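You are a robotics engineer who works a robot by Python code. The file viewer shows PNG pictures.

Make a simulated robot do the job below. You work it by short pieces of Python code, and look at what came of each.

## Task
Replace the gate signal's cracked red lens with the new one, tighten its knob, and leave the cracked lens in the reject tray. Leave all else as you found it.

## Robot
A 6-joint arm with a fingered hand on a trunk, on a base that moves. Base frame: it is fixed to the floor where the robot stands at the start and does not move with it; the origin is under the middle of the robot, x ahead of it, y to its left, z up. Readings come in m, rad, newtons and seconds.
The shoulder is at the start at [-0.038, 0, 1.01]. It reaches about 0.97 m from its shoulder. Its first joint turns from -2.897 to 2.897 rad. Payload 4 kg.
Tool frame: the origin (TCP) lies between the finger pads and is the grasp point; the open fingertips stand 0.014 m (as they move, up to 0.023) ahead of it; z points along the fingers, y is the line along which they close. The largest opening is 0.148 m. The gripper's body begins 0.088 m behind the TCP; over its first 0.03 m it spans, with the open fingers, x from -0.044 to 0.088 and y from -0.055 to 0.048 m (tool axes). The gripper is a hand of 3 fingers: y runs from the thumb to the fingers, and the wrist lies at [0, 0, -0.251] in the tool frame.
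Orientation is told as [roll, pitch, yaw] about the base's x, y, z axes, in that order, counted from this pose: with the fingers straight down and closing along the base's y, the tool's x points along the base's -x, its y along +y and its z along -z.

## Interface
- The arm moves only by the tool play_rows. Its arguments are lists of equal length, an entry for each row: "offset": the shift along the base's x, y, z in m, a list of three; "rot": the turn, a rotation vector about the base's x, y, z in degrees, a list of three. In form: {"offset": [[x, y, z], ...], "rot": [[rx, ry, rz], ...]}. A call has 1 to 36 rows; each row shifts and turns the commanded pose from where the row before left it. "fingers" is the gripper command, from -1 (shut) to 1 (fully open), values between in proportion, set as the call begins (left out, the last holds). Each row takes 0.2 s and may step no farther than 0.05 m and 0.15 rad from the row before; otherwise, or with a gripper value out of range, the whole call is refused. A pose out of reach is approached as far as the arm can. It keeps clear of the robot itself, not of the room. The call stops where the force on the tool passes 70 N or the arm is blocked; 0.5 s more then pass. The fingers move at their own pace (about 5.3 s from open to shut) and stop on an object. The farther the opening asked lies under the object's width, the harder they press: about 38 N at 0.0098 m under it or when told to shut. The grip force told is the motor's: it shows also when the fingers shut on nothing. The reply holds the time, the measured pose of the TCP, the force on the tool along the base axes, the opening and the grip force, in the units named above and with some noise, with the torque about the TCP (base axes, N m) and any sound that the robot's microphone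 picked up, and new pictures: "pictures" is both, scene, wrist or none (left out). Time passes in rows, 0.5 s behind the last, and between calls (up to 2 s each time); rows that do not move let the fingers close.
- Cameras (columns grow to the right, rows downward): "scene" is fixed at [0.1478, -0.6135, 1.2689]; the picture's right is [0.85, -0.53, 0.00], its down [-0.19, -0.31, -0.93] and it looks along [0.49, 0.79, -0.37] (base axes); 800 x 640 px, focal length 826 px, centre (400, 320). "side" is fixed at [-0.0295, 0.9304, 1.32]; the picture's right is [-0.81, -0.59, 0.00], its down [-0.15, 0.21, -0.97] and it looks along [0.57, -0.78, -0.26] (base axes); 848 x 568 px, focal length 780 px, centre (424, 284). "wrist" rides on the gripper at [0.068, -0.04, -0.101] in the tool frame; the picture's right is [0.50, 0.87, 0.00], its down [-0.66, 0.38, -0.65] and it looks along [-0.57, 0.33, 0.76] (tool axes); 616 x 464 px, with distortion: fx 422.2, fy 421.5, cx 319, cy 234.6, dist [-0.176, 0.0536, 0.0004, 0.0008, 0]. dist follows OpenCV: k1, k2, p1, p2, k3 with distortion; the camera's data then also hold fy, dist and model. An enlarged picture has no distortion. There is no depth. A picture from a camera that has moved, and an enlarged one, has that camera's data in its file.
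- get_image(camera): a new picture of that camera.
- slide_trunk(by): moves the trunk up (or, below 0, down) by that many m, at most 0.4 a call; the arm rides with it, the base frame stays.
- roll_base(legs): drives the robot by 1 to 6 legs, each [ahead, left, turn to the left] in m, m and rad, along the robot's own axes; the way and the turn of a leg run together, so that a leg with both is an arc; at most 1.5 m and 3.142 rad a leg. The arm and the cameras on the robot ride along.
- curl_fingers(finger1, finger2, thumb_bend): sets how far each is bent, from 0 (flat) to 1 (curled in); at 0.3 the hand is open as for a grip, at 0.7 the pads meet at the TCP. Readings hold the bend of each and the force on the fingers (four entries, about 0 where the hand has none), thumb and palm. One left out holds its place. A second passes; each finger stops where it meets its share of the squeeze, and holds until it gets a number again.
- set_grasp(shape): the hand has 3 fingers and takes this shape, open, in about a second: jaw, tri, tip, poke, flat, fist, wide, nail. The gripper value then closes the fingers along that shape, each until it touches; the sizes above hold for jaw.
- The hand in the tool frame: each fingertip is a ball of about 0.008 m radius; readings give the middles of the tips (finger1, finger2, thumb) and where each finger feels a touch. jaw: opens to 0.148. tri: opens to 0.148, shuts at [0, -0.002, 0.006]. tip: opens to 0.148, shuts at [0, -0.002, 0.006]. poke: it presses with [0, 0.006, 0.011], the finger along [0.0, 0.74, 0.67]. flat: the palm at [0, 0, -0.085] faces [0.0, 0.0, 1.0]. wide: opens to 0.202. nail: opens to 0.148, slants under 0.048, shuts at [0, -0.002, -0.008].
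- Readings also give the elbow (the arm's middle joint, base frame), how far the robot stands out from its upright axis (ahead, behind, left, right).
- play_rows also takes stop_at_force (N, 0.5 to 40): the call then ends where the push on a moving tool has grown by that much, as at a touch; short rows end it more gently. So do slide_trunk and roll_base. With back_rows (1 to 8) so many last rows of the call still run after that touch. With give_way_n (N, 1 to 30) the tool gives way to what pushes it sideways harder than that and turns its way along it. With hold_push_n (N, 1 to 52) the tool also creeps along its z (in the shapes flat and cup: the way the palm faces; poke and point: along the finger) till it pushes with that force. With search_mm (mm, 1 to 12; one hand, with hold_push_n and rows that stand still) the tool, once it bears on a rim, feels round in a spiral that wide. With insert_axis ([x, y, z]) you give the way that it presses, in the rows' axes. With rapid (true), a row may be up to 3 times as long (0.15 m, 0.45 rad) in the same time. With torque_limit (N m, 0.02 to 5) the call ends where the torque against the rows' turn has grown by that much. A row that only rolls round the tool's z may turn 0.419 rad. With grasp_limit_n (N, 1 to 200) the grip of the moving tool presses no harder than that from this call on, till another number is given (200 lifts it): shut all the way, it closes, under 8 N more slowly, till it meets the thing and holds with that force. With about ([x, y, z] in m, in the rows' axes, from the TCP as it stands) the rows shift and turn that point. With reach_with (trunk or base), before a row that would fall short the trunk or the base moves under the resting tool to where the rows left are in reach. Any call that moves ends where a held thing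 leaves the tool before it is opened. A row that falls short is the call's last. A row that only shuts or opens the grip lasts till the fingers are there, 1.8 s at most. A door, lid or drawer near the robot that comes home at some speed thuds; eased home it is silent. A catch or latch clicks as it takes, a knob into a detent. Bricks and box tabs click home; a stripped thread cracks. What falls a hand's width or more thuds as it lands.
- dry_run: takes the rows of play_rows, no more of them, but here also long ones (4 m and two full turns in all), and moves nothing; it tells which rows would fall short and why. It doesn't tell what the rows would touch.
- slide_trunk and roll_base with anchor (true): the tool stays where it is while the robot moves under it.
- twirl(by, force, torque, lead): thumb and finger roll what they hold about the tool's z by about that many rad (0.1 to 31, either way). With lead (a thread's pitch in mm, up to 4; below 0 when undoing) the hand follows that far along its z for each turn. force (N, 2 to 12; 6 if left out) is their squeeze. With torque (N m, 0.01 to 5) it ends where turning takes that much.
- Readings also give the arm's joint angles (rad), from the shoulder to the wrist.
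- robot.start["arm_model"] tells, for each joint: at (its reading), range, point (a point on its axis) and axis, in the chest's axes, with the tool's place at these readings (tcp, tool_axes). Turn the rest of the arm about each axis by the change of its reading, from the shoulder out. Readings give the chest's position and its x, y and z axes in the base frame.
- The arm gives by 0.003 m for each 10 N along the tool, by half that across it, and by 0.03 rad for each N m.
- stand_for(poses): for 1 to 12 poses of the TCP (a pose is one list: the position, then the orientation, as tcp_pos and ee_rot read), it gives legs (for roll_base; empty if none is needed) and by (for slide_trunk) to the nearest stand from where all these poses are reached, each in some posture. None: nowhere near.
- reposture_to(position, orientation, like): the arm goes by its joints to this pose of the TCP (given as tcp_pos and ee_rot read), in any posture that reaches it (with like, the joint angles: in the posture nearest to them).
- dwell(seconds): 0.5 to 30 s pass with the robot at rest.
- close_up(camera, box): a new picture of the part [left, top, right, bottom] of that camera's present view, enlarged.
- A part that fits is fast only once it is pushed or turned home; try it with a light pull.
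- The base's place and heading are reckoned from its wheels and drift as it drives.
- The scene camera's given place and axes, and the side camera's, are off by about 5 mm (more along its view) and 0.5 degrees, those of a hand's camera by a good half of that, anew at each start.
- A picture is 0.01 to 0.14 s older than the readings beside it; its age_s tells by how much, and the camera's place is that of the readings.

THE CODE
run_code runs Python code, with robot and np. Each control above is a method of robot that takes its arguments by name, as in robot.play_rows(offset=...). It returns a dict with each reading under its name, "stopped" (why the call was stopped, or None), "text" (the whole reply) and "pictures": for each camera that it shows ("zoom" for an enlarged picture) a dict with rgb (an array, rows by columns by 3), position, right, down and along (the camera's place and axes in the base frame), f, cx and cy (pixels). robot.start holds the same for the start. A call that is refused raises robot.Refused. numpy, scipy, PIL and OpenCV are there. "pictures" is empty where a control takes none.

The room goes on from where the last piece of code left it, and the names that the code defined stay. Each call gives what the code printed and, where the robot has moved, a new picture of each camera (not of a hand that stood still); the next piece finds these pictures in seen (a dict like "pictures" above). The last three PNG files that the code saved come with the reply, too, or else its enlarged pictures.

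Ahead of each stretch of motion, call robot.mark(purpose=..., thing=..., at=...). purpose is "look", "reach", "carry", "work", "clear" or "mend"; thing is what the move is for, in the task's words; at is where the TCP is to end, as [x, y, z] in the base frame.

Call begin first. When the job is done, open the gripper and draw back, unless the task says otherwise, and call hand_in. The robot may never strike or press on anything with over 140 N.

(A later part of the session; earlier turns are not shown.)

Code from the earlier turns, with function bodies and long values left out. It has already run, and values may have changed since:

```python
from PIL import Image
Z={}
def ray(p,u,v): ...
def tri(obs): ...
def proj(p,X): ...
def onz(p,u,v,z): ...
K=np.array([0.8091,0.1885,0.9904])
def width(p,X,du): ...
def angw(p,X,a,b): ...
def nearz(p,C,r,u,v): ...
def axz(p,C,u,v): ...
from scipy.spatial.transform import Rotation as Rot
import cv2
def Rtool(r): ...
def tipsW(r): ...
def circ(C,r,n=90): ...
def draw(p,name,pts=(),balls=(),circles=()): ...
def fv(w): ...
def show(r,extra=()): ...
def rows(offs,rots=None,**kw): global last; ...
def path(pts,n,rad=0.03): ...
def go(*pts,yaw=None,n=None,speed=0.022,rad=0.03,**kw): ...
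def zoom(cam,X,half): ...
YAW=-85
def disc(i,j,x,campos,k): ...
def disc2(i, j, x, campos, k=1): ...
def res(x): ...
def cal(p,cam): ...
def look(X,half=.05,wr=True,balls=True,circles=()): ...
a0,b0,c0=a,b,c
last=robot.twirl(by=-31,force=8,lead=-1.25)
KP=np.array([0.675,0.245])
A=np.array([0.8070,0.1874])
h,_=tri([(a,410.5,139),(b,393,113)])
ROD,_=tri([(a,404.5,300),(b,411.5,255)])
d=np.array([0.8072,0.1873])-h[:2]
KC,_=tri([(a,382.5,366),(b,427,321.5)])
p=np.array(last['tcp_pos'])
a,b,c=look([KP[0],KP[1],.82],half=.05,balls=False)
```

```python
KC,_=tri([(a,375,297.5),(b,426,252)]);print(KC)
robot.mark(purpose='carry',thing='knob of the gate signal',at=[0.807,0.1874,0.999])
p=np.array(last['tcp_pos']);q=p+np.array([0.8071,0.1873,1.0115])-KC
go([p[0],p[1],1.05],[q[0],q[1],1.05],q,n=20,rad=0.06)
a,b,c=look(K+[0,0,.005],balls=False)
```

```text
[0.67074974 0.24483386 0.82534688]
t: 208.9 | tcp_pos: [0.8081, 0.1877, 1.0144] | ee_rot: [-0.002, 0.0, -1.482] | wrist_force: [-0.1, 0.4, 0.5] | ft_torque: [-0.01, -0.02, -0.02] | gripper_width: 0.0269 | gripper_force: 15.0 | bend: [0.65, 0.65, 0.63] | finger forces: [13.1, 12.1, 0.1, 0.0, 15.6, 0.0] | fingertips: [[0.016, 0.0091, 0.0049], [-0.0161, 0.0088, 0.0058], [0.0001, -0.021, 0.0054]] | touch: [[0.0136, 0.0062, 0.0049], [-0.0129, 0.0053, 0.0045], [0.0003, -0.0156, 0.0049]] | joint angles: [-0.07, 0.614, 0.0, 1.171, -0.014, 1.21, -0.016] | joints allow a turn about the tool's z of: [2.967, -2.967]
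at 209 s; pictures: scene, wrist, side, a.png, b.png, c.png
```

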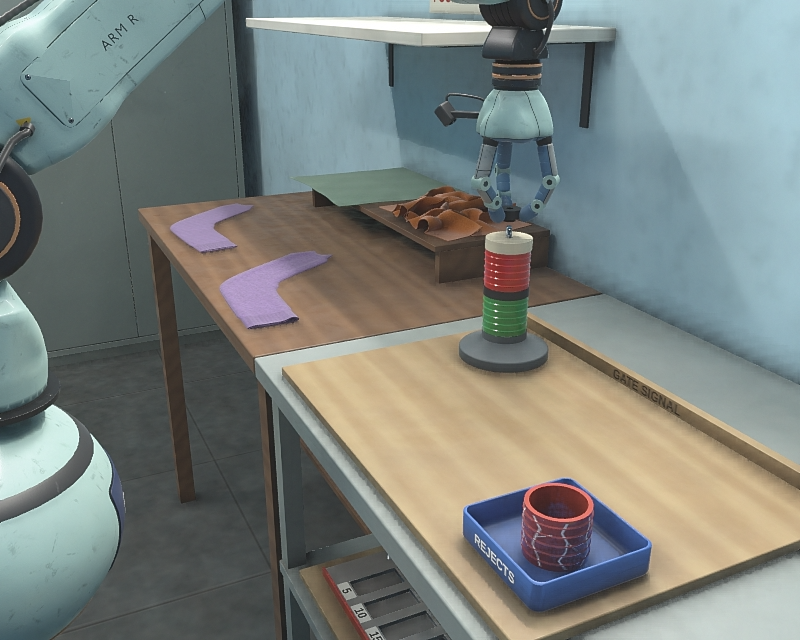

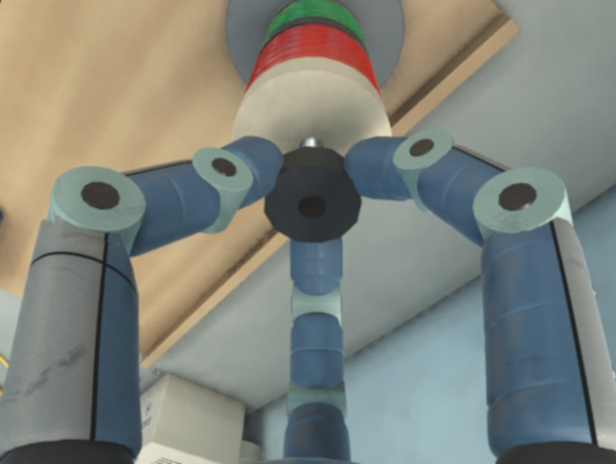

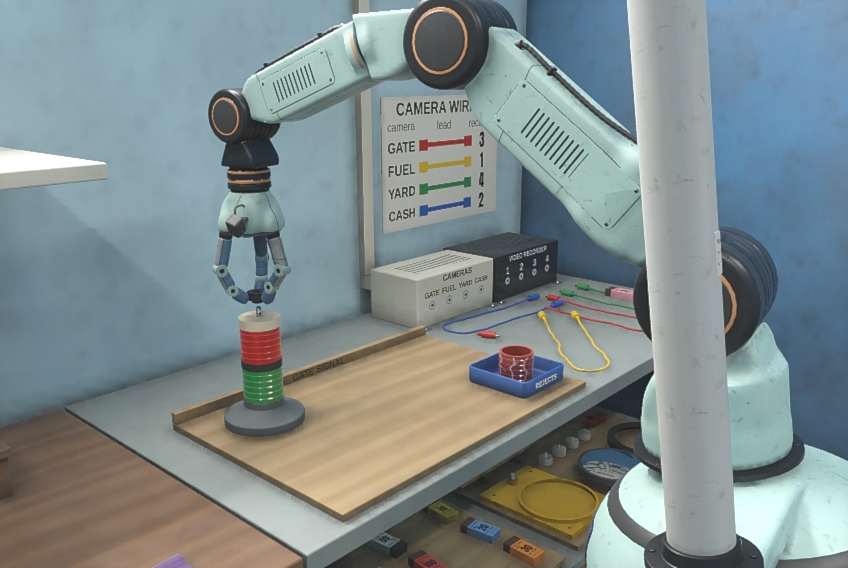

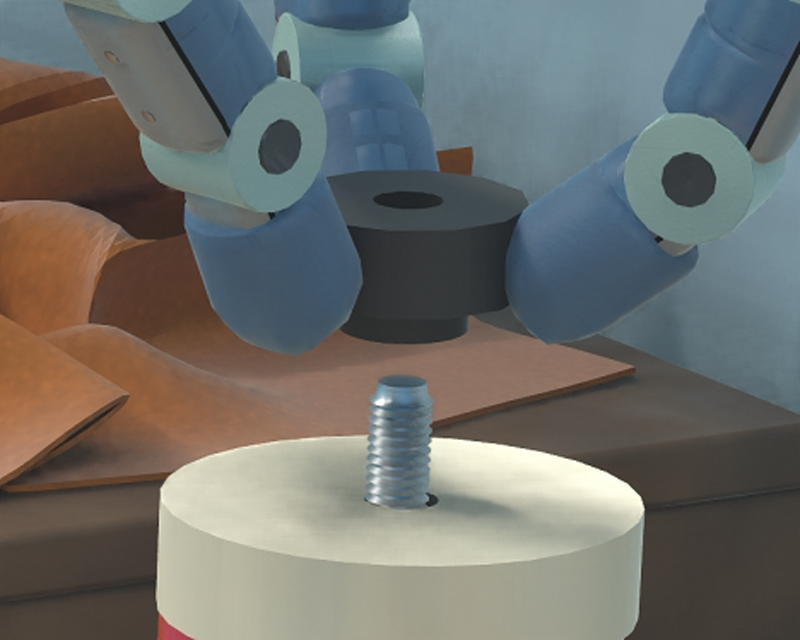

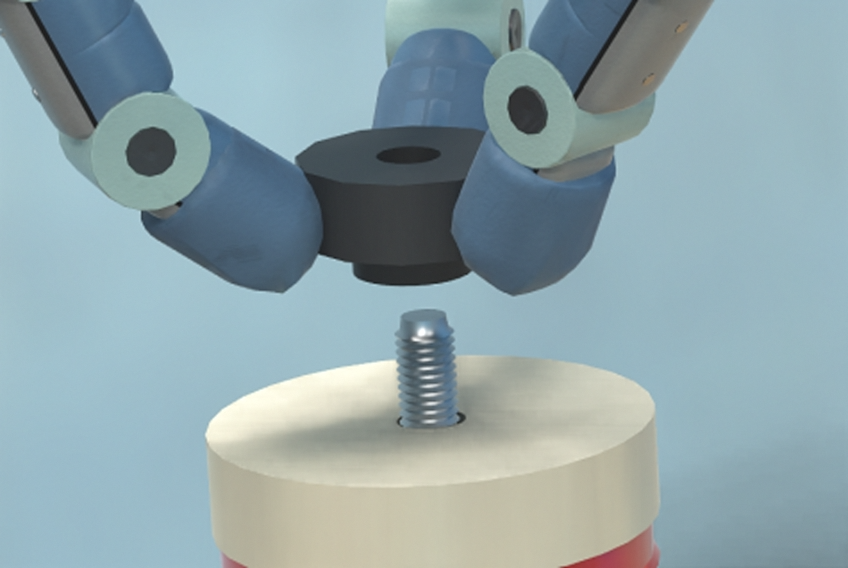

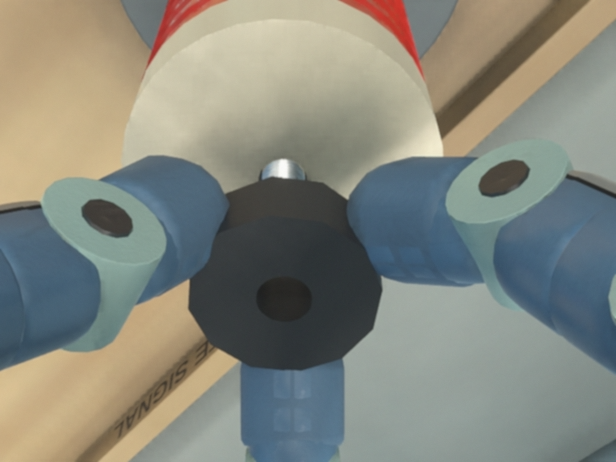

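```python
kt,_=tri([(a,408,199.5),(b,408,155)]);kb,_=tri([(a,403.5,327),(b,412,270)]);rd,_=tri([(a,402,381),(b,423.5,315)])
print(kt,kb,rd)
d=rd[:2]-(kt[:2]+kb[:2])/2;print(d)
r=rows([[d[0]*.7,d[1]*.7,-.001],[d[0]*.3,d[1]*.3,-.0015]]+[[0,0,-.0015]]*7+[[0,0,-.001]]*9,stop_at_force=3)
a,b,c=look(K,balls=False)
```

```text
[0.80741345 0.18820271 1.01306341] [0.80781468 0.18831554 0.99674765] [0.80717573 0.1872863  0.99017603]
[-0.00043834 -0.00097282]
t: 212.1 | tcp_pos: [0.8071, 0.1883, 0.9974] | ee_rot: [-0.002, 0.0, -1.482] | wrist_force: [1.2, 0.6, 0.6] | ft_torque: [-0.01, 0.01, 0.0] | gripper_width: 0.0267 | gripper_force: 15.3 | bend: [0.65, 0.64, 0.63] | finger forces: [12.8, 11.6, 0.0, 0.1, 14.6, 0.0] | fingertips: [[0.016, 0.0091, 0.0049], [-0.0171, 0.0101, 0.0055], [0.0001, -0.021, 0.0054]] | touch: [[0.0132, 0.0064, 0.0051], [-0.0129, 0.0061, 0.0047], [0.0007, -0.0152, 0.0053]] | joint angles: [-0.068, 0.627, 0.0, 1.197, -0.014, 1.169, -0.017] | joints allow a turn about the tool's z of: [2.967, -2.967] | stopped in row 13: the force on the tool changed by as much as was asked; the commanded pose now lies on the row's line, as far along as the tool got
at 212 s; pictures: scene, wrist, side, a.png, b.png, c.png
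```

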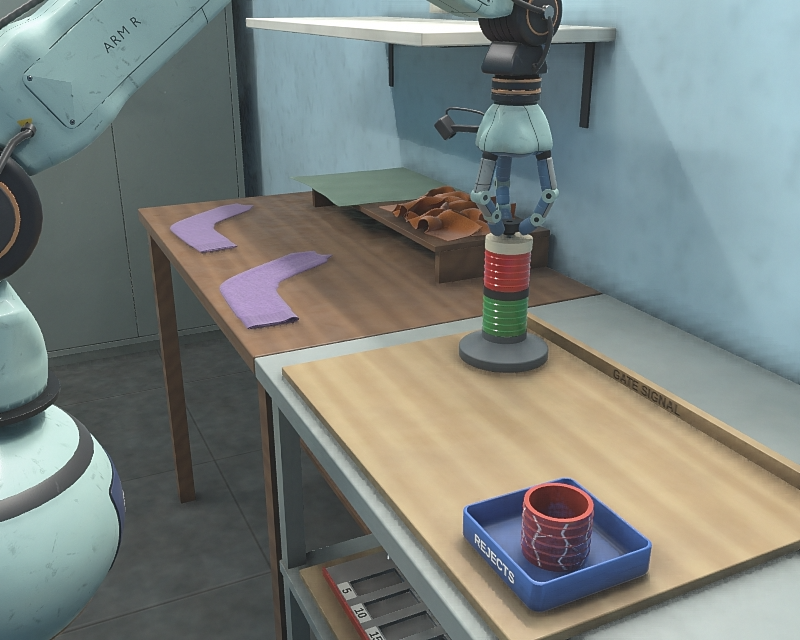

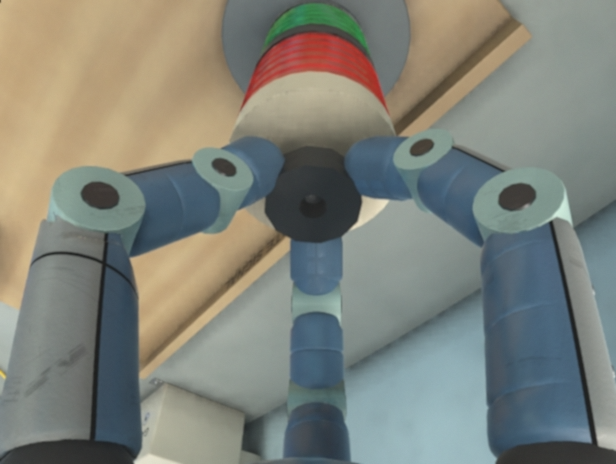

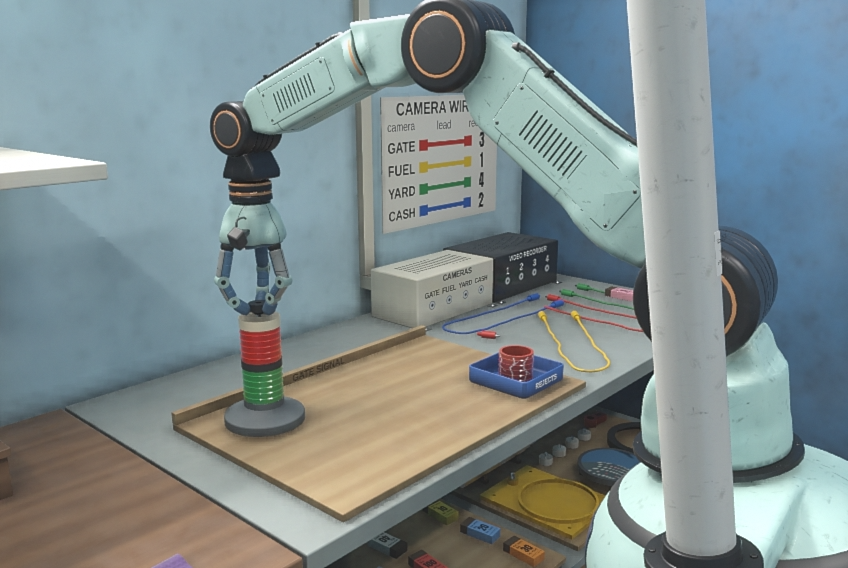

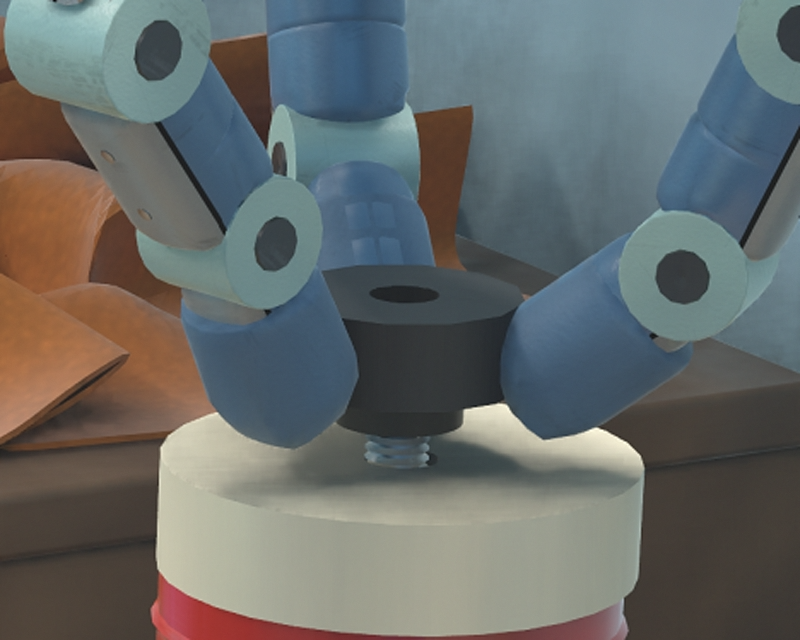

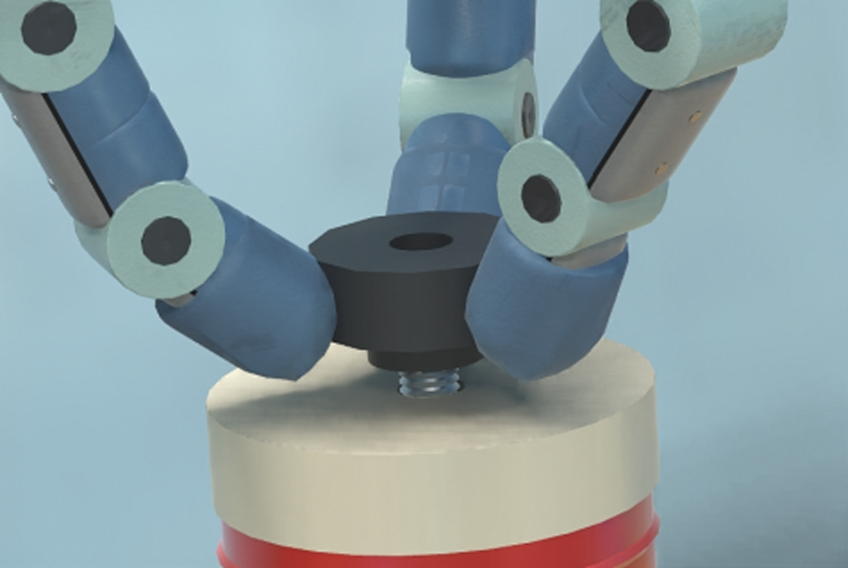

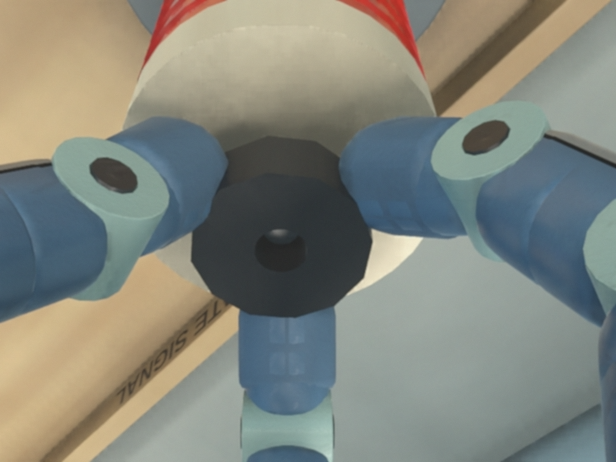

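```python
robot.mark(purpose='work',thing='knob of the gate signal',at=[0.807,0.188,0.9925])
last=robot.twirl(by=31,force=8,lead=1.25,torque=0.2);print(last['text'])
a,b,c=look(K,balls=False)
```

```text
t: 271.2
tcp_pos: [0.8075, 0.1865, 0.9929]
ee_rot: [-0.007, -0.014, 2.175]
wrist_force: [0.0, -0.2, 0.7]
mean force: [0.15, -0.08, 0.48]
ft_torque: [0.04, 0.0, -0.03]
gripper_width: 0.0346
gripper_force: 0.0
shape: tip
bend: [0.61, 0.61, 0.61]
finger forces: [0.3, 0.2, 0.1, 0.0, 0.0, 0.0]
fingertips: [[0.0212, 0.0122, 0.0048], [-0.0214, 0.0131, 0.0056], [0.0002, -0.0252, 0.0056]]
touch: [[0.0204, 0.0108, 0.0147], -, -]
joint angles: [-0.061, 0.628, 0.0, 1.21, 0.005, 1.155, 2.595]
elbow: [0.4737, 0.1611, 1.3491]
trunk travel left (down, up): [-0.259, 0.058]
robot x, y, heading: [0.2139, 0.1489, 0.001]
stands out: [0.691, 0.288, 0.358, 0.26]
chest position: [0.1572, 0.1486, 1.1113]
chest axes: [[0.9891, -0.0013, -0.1476], [0.0013, 1.0, 0.0], [0.1476, -0.0002, 0.9891]]
fingers rolled: 21.468
strokes: 8
at 271 s; pictures: scene, wrist, side, a.png, b.png, c.png
```

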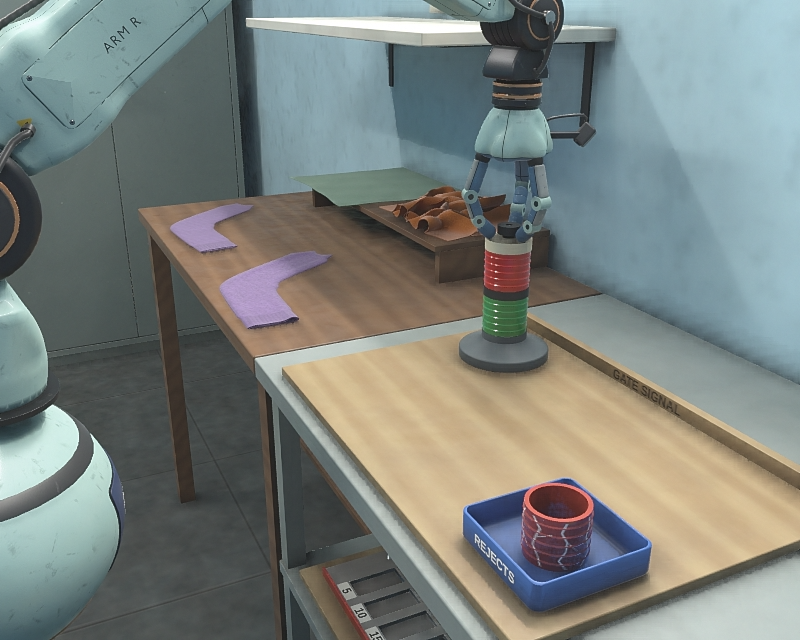

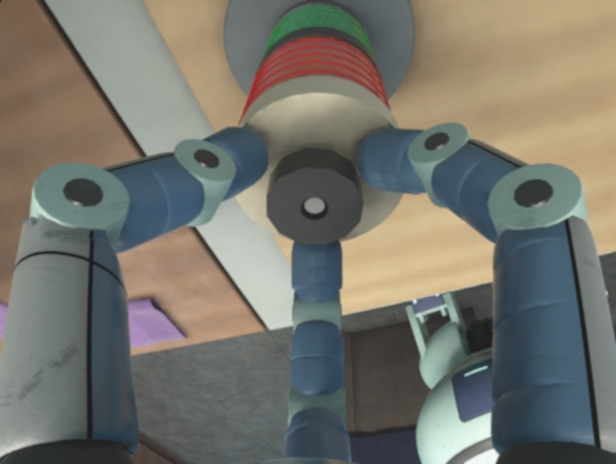

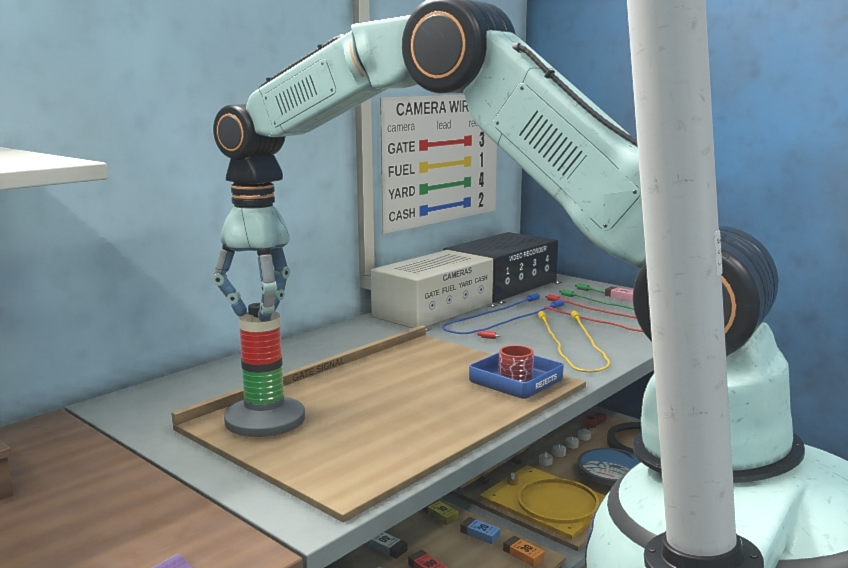

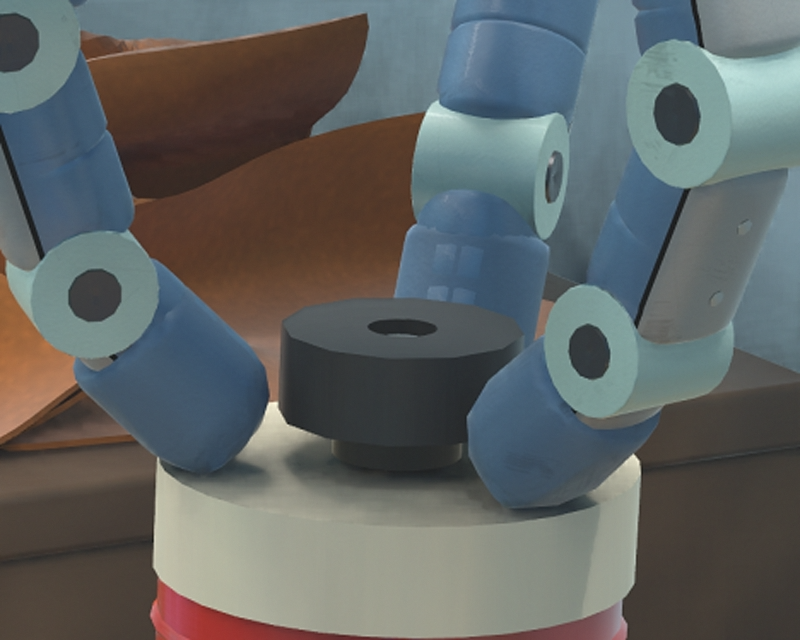

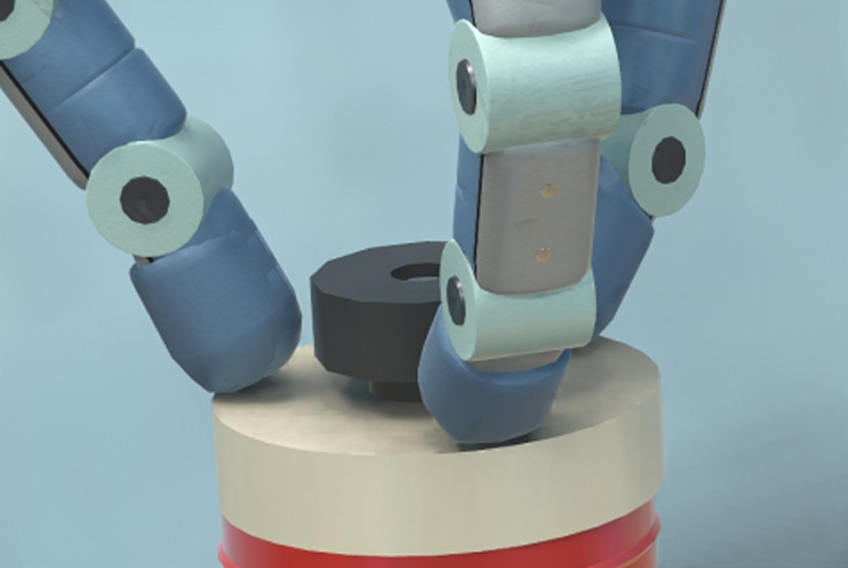

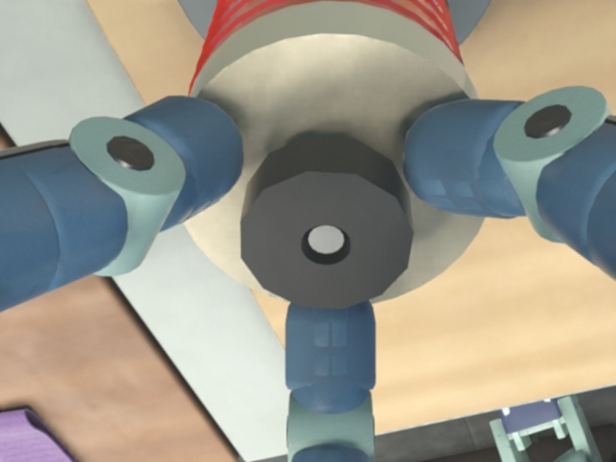

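```python
Rc=Rot.from_euler('xyz',last['ee_rot']);lev=(Rot.from_euler('z',last['ee_rot'][2])*Rc.inv())
print(np.degrees(lev.as_rotvec()))
first=(Rot.from_euler('z',0.05)*lev).as_rotvec()
steps=[0.14,0.25]+[0.36]*12+[0.25,0.14,0.05]
print(0.05+sum(steps))
offs=[[0,0,.0019]]+[[0,0,0]]*len(steps)
try:
    rows(offs,[np.degrees(first)]+[[0,0,np.degrees(s)] for s in steps],fingers=fv(0.039))
except robot.Refused as e:
    print('refused',e)
    rows([[0,0,.0019]]+[[0,0,0]]*35,[np.degrees(first)]+[[0,0,np.degrees(.147)]]*35,fingers=fv(0.039))
a,b,c=look(K,balls=True)
```

```text
[-0.88797016 -0.12564249  0.00280749]
5.199999999999999
t: 275.2 | tcp_pos: [0.8061, 0.1879, 0.9955] | ee_rot: [0.009, 0.004, 1.098] | wrist_force: [0.4, 0.6, 0.5] | ft_torque: [0.0, -0.01, -0.01] | gripper_width: 0.0388 | gripper_force: 0.1 | bend: [0.6, 0.6, 0.6] | finger forces: [0.0, 0.1, 0.0, 0.0, 0.0, 0.0] | fingertips: [[0.0244, 0.0144, 0.0058], [-0.0223, 0.0145, 0.0058], [0.0001, -0.0271, 0.0059]] | joint angles: [-0.066, 0.63, 0.0, 1.199, -0.009, 1.171, -2.599] | joints allow a turn about the tool's z of: [5.585, -0.349]
at 275 s; pictures: scene, wrist, side, a.png, b.png, c.png
```

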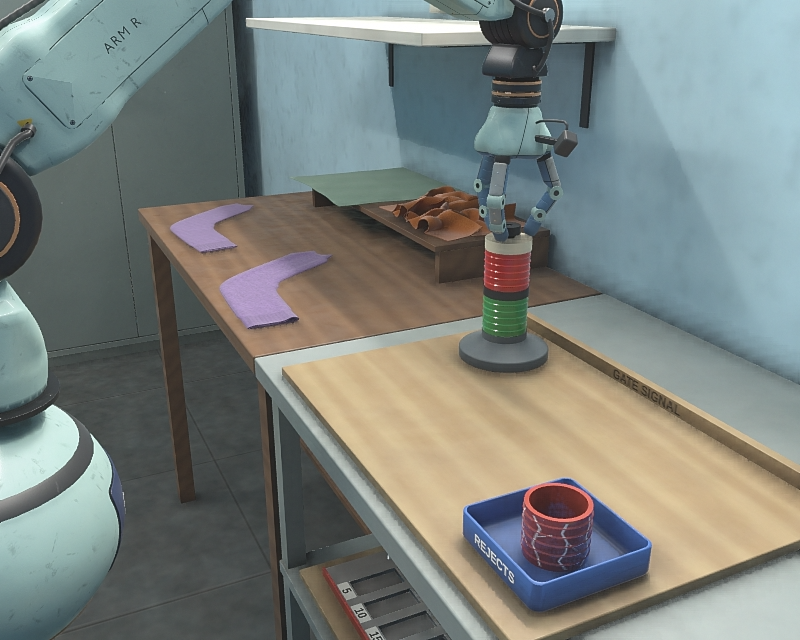

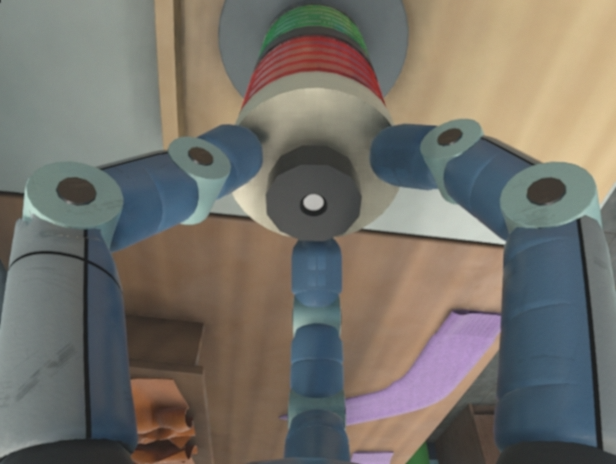

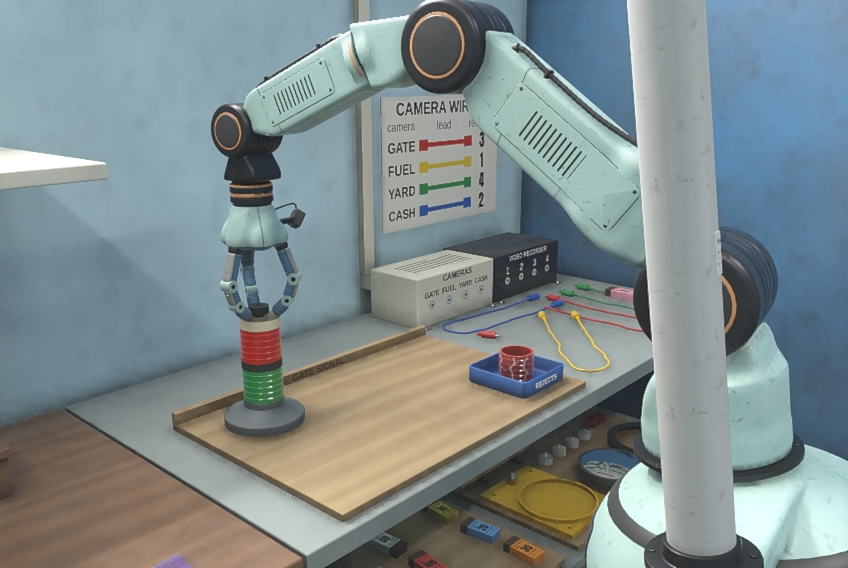

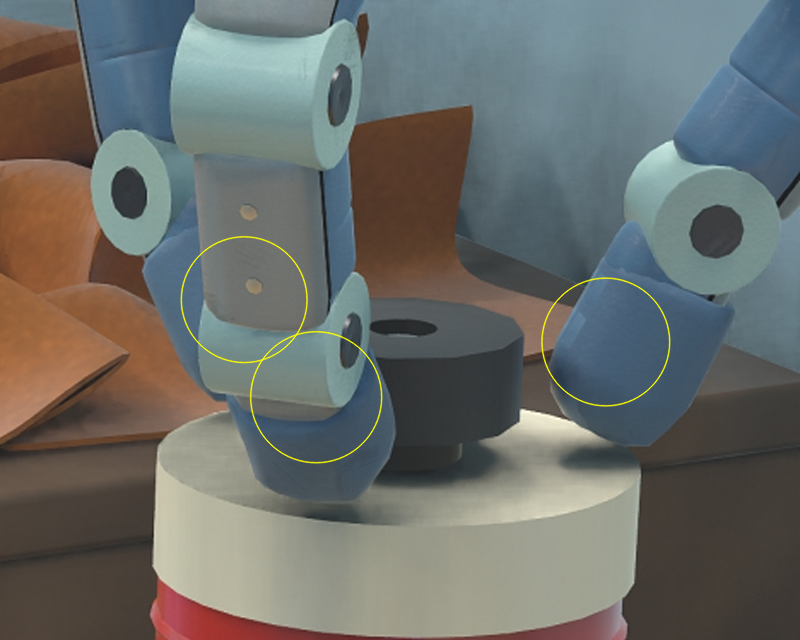

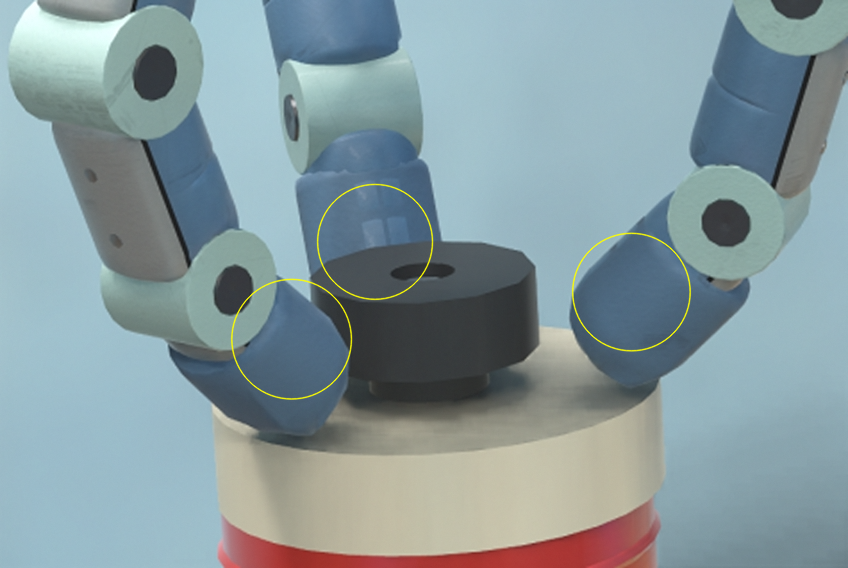

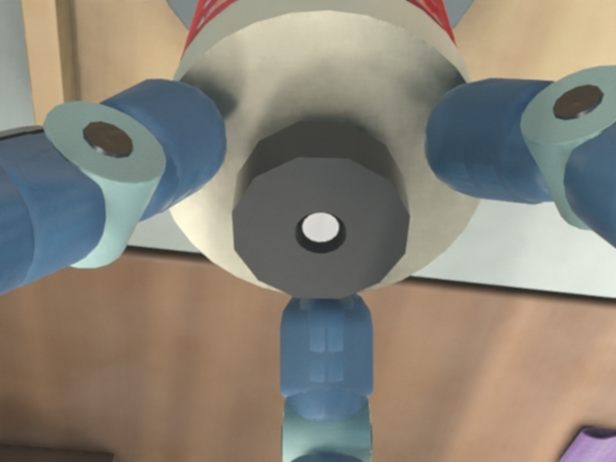

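```python
rows([[0,0,0]],fingers=fv(0.0225),grasp_limit_n=25)
def turn(steps,tl):
    return rows([[0,0,-s/(2*np.pi)*.00125] for s in steps],[[0,0,-np.degrees(s)] for s in steps],torque_limit=tl)
r=turn([.07]+[.145]*22+[.1]*13,0.12)
a,b,c=look(K,balls=False)
```

```text
t: 276.6 | tcp_pos: [0.806, 0.1874, 0.995] | ee_rot: [0.007, 0.001, 1.093] | wrist_force: [1.3, -0.1, -0.9] | mean force: [0.8, 0.12, 0.19] | ft_torque: [-0.01, -0.07, 0.04] | gripper_width: 0.0284 | gripper_force: 15.7 | bend: [0.65, 0.64, 0.63] | finger forces: [10.6, 11.1, 0.1, 0.0, 12.5, 0.0] | fingertips: [[0.016, 0.009, 0.004], [-0.017, 0.0099, 0.0046], [-0.0003, -0.02, 0.0044]] | touch: [[0.0111, 0.0077, 0.0044], [-0.0117, 0.0077, 0.0055], [0.0003, -0.0154, 0.0045]] | joint angles: [-0.066, 0.632, 0.0, 1.201, -0.009, 1.169, -2.597] | joints allow a turn about the tool's z of: [5.585, -0.349]
t: 284.6 | tcp_pos: [0.8058, 0.186, 0.9917] | ee_rot: [0.003, 0.001, 2.808] | wrist_force: [2.7, 1.1, 0.7] | ft_torque: [0.0, -0.05, 0.11] | gripper_width: 0.0282 | gripper_force: 21.2 | bend: [0.65, 0.65, 0.63] | finger forces: [17.3, 17.6, 0.0, 0.1, 17.8, 0.0] | fingertips: [[0.0161, 0.007, 0.0034], [-0.0161, 0.0093, 0.005], [-0.0004, -0.0191, 0.0052]] | touch: [[0.0119, 0.007, 0.0044], [-0.0124, 0.0079, 0.005], [-0.0022, -0.0152, 0.0052]] | joint angles: [-0.068, 0.627, 0.0, 1.21, -0.014, 1.159, 1.972] | joints allow a turn about the tool's z of: [1.047, -4.887]
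at 285 s; pictures: scene, wrist, side, a.png, b.png, c.png
```

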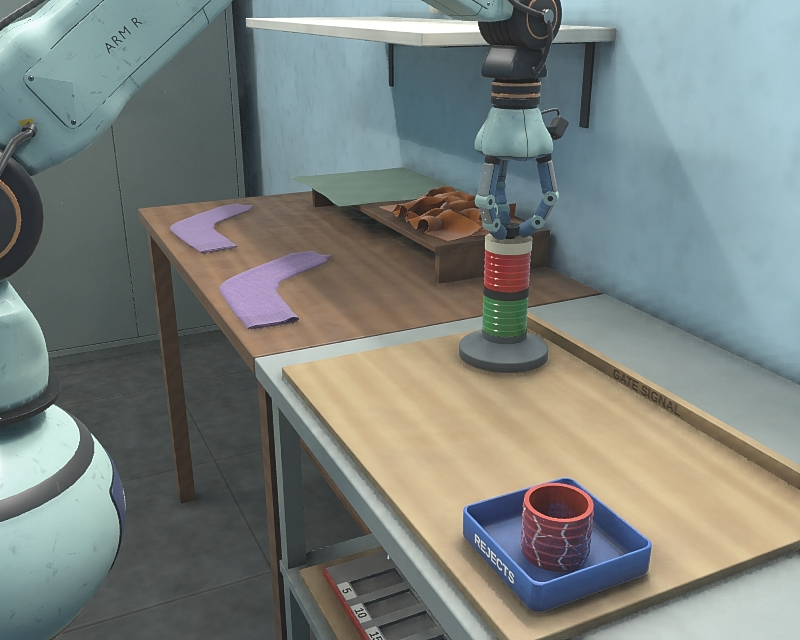

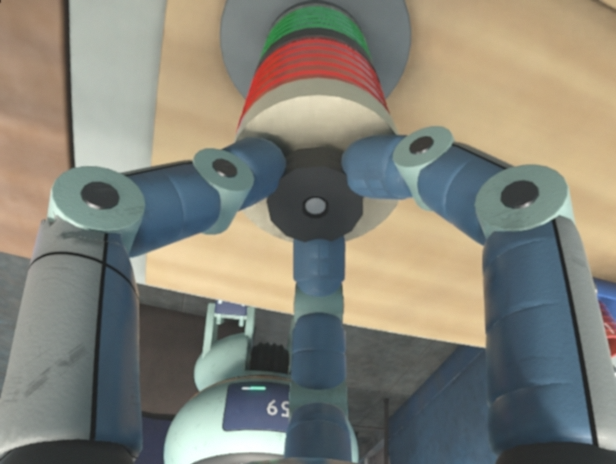

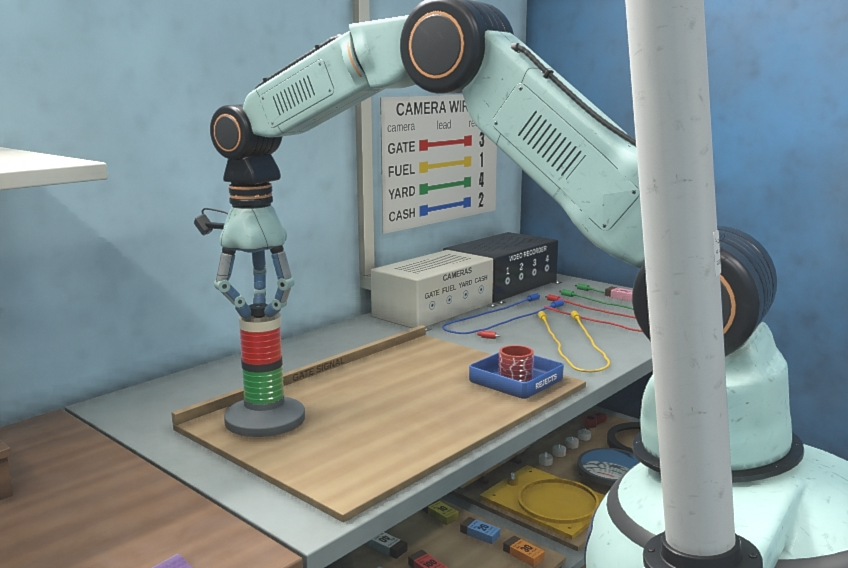

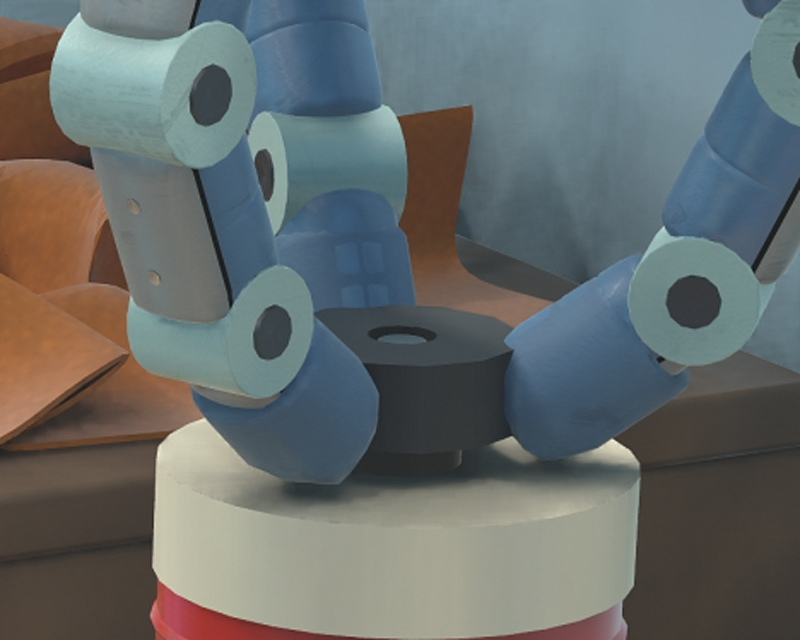

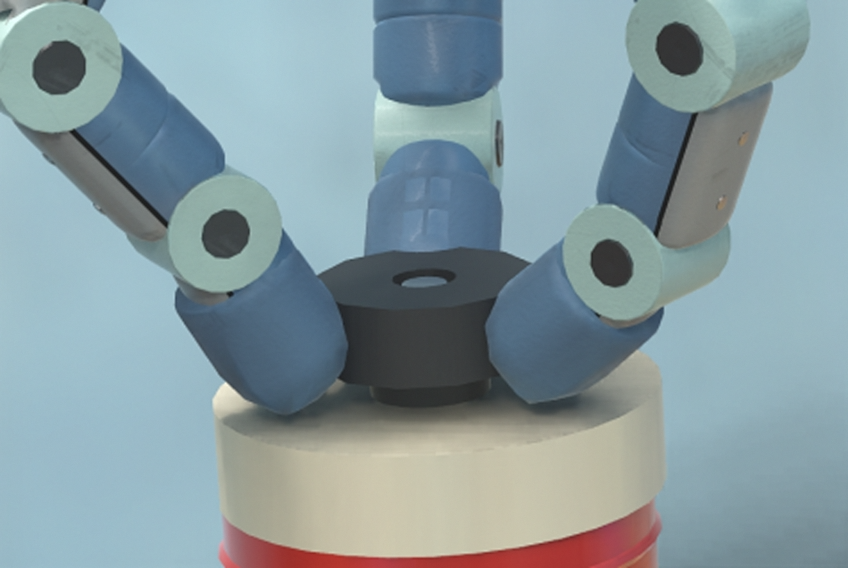

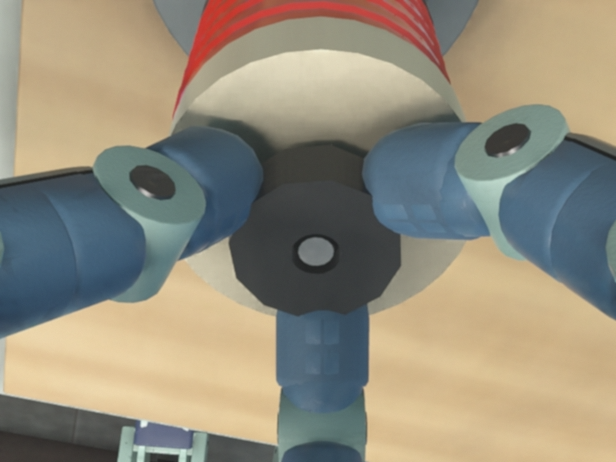

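```python
def shift(p,q,box):
    l,t,r_,b_=box
    g=lambda z:cv2.cvtColor(np.ascontiguousarray(z['rgb']),cv2.COLOR_RGB2GRAY).astype(np.float32)
    A_=g(p)[t:b_,l:r_];B_=g(q)[t:b_,l:r_]
    M=np.eye(2,3,dtype=np.float32)
    cc,M=cv2.findTransformECC(A_,B_,M,cv2.MOTION_TRANSLATION,(3,100,1e-6),None,3)
    return round(cc,3),M[:,2]
print(shift(a0,a,(355,295,450,380)),shift(b0,b,(380,255,470,320)))
def crop(p,box,s=5): return cv2.resize(np.clip(p['rgb'][box[1]:box[3],box[0]:box[2]].astype(float)*2,0,255).astype(np.uint8),None,fx=s,fy=s,interpolation=cv2.INTER_CUBIC)
Image.fromarray(np.hstack([crop(a0,(330,290,490,490),3),crop(a,(330,290,490,490),3)])).save('cmp.png')
```

```text
(0.833, array([3.8768425, 0.576861 ], dtype=float32)) (0.973, array([0.80887383, 0.20411679], dtype=float32))
at 285 s; pictures: cmp.png
```

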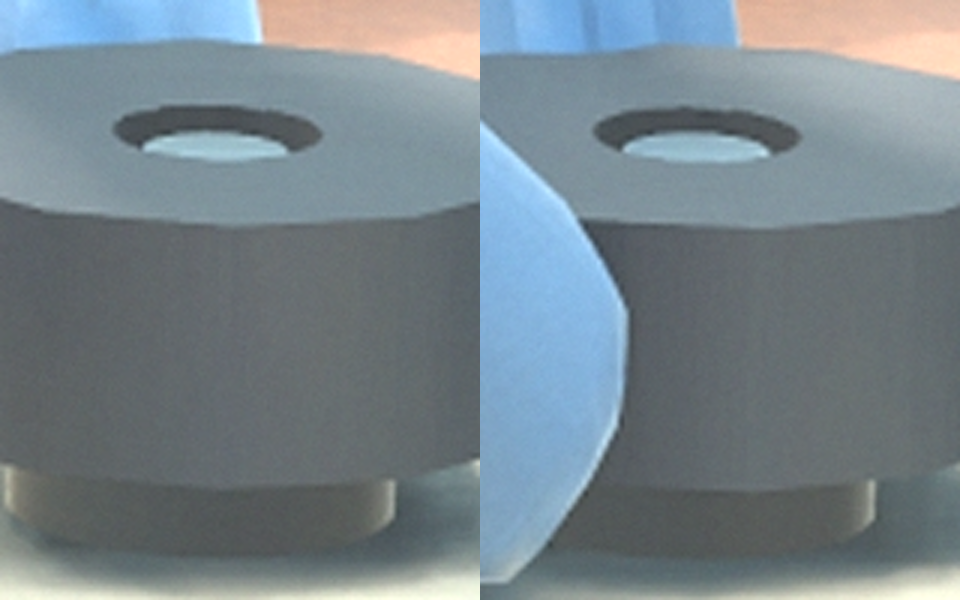

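```python
a2,b2,c2=a,b,c
r=turn([.03]*18,0.16)
a,b,c=look(K,balls=False)
```

```text
t: 288.4 | tcp_pos: [0.8068, 0.1874, 0.9925] | ee_rot: [0.005, 0.0, 2.281] | wrist_force: [1.7, -1.0, 0.1] | ft_torque: [-0.02, 0.0, 0.17] | gripper_width: 0.028 | gripper_force: 21.6 | bend: [0.65, 0.64, 0.63] | finger forces: [17.5, 19.6, 0.0, 0.0, 16.5, 0.0] | fingertips: [[0.0157, 0.0087, 0.0042], [-0.0173, 0.0101, 0.0051], [-0.0004, -0.0191, 0.0052]] | touch: [[0.0108, 0.0086, 0.0037], [-0.0132, 0.0081, 0.005], [-0.0018, -0.0157, 0.0043]] | joint angles: [-0.066, 0.632, 0.0, 1.203, -0.016, 1.164, 2.503] | joints allow a turn about the tool's z of: [0.349, -5.411]
at 288 s; pictures: scene, wrist, side, a.png, b.png, c.png
```

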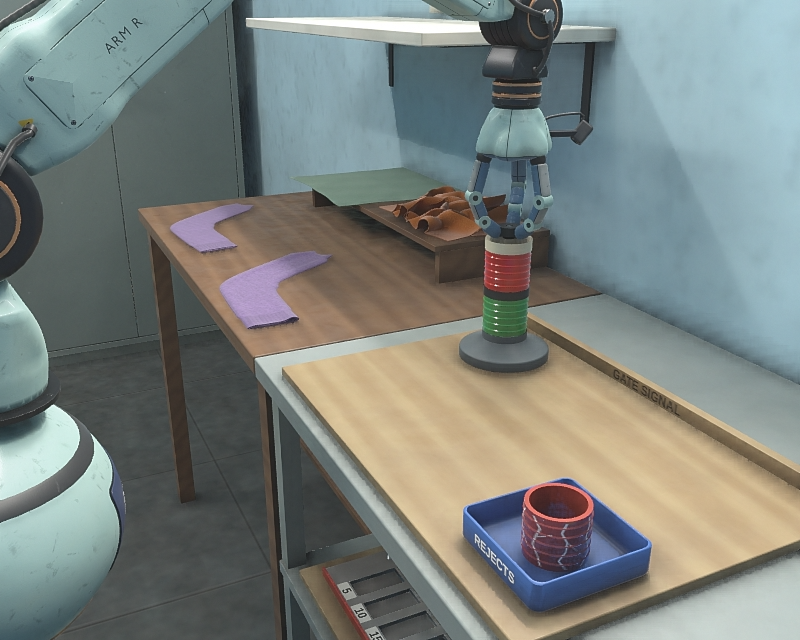

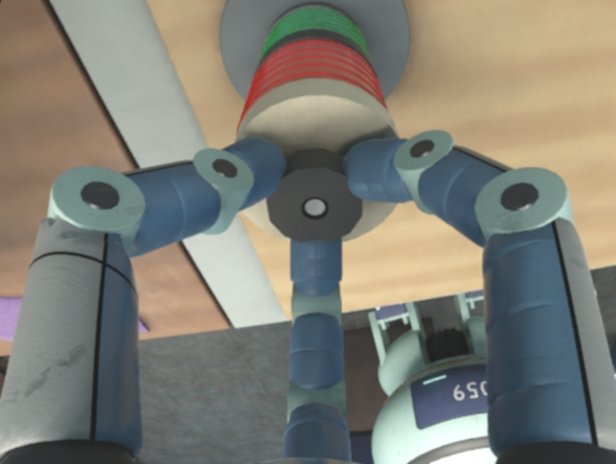

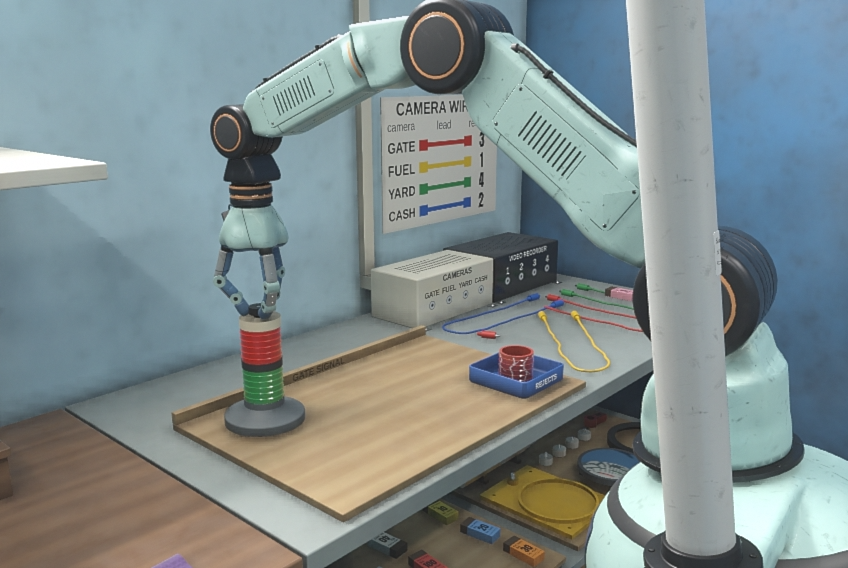

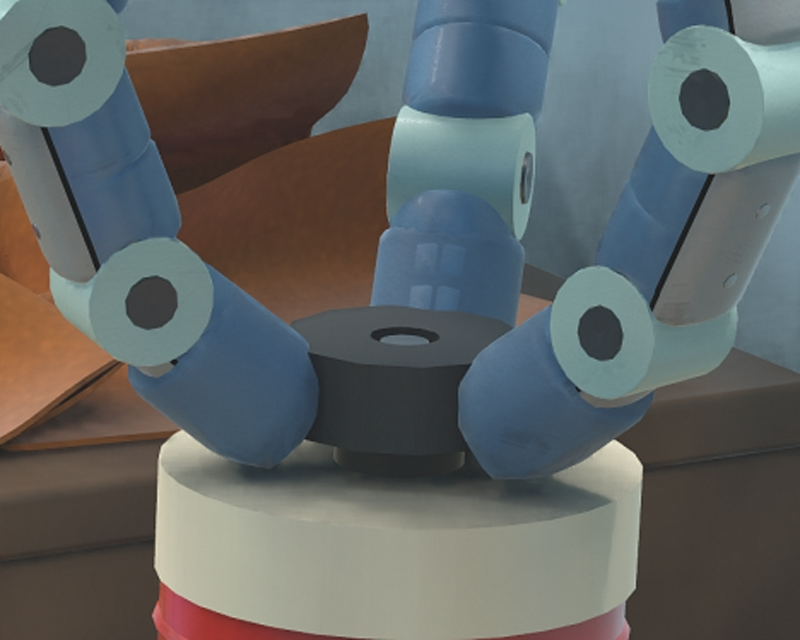

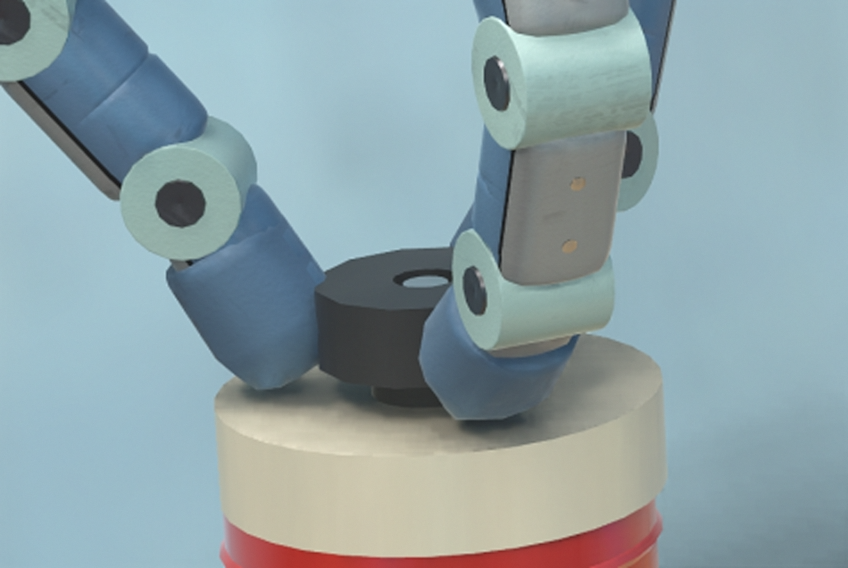

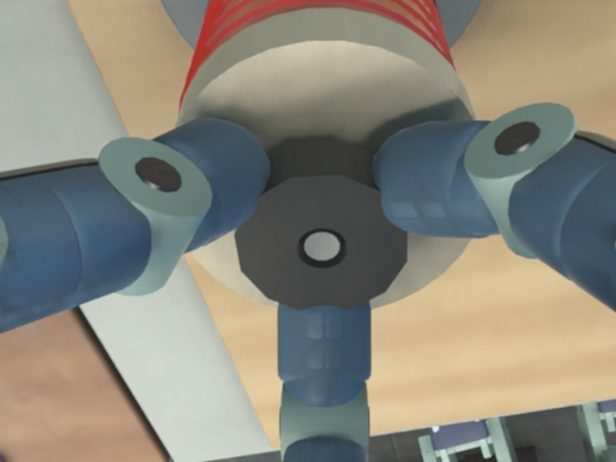

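```python
a3,b3,c3=a,b,c
n1=robot.close_up(camera='scene',box=[430,210,630,370])['pictures']['zoom']
n2=robot.close_up(camera='side',box=[170,290,390,440])['pictures']['zoom']
def diff(p,q,g=4): return np.clip(128+g*(cv2.GaussianBlur(q['rgb'].astype(np.float32),(0,0),.8)-cv2.GaussianBlur(p['rgb'].astype(np.float32),(0,0),.8)),0,255).astype(np.uint8)
Image.fromarray(diff(Z['s_tower'],n1)).save('d1.png');Image.fromarray(diff(Z['d_tower'],n2)).save('d2.png')
def cr(p,box,s): return cv2.resize(p['rgb'][box[1]:box[3],box[0]:box[2]],None,fx=s,fy=s,interpolation=cv2.INTER_CUBIC)
Image.fromarray(np.hstack([cr(Z['d_tower'],(200,240,540,568),2.4),cr(n2,(200,240,540,568),2.4)])).save('d3.png')
```

```text
at 288 s; pictures: d1.png, d2.png, d3.png
```

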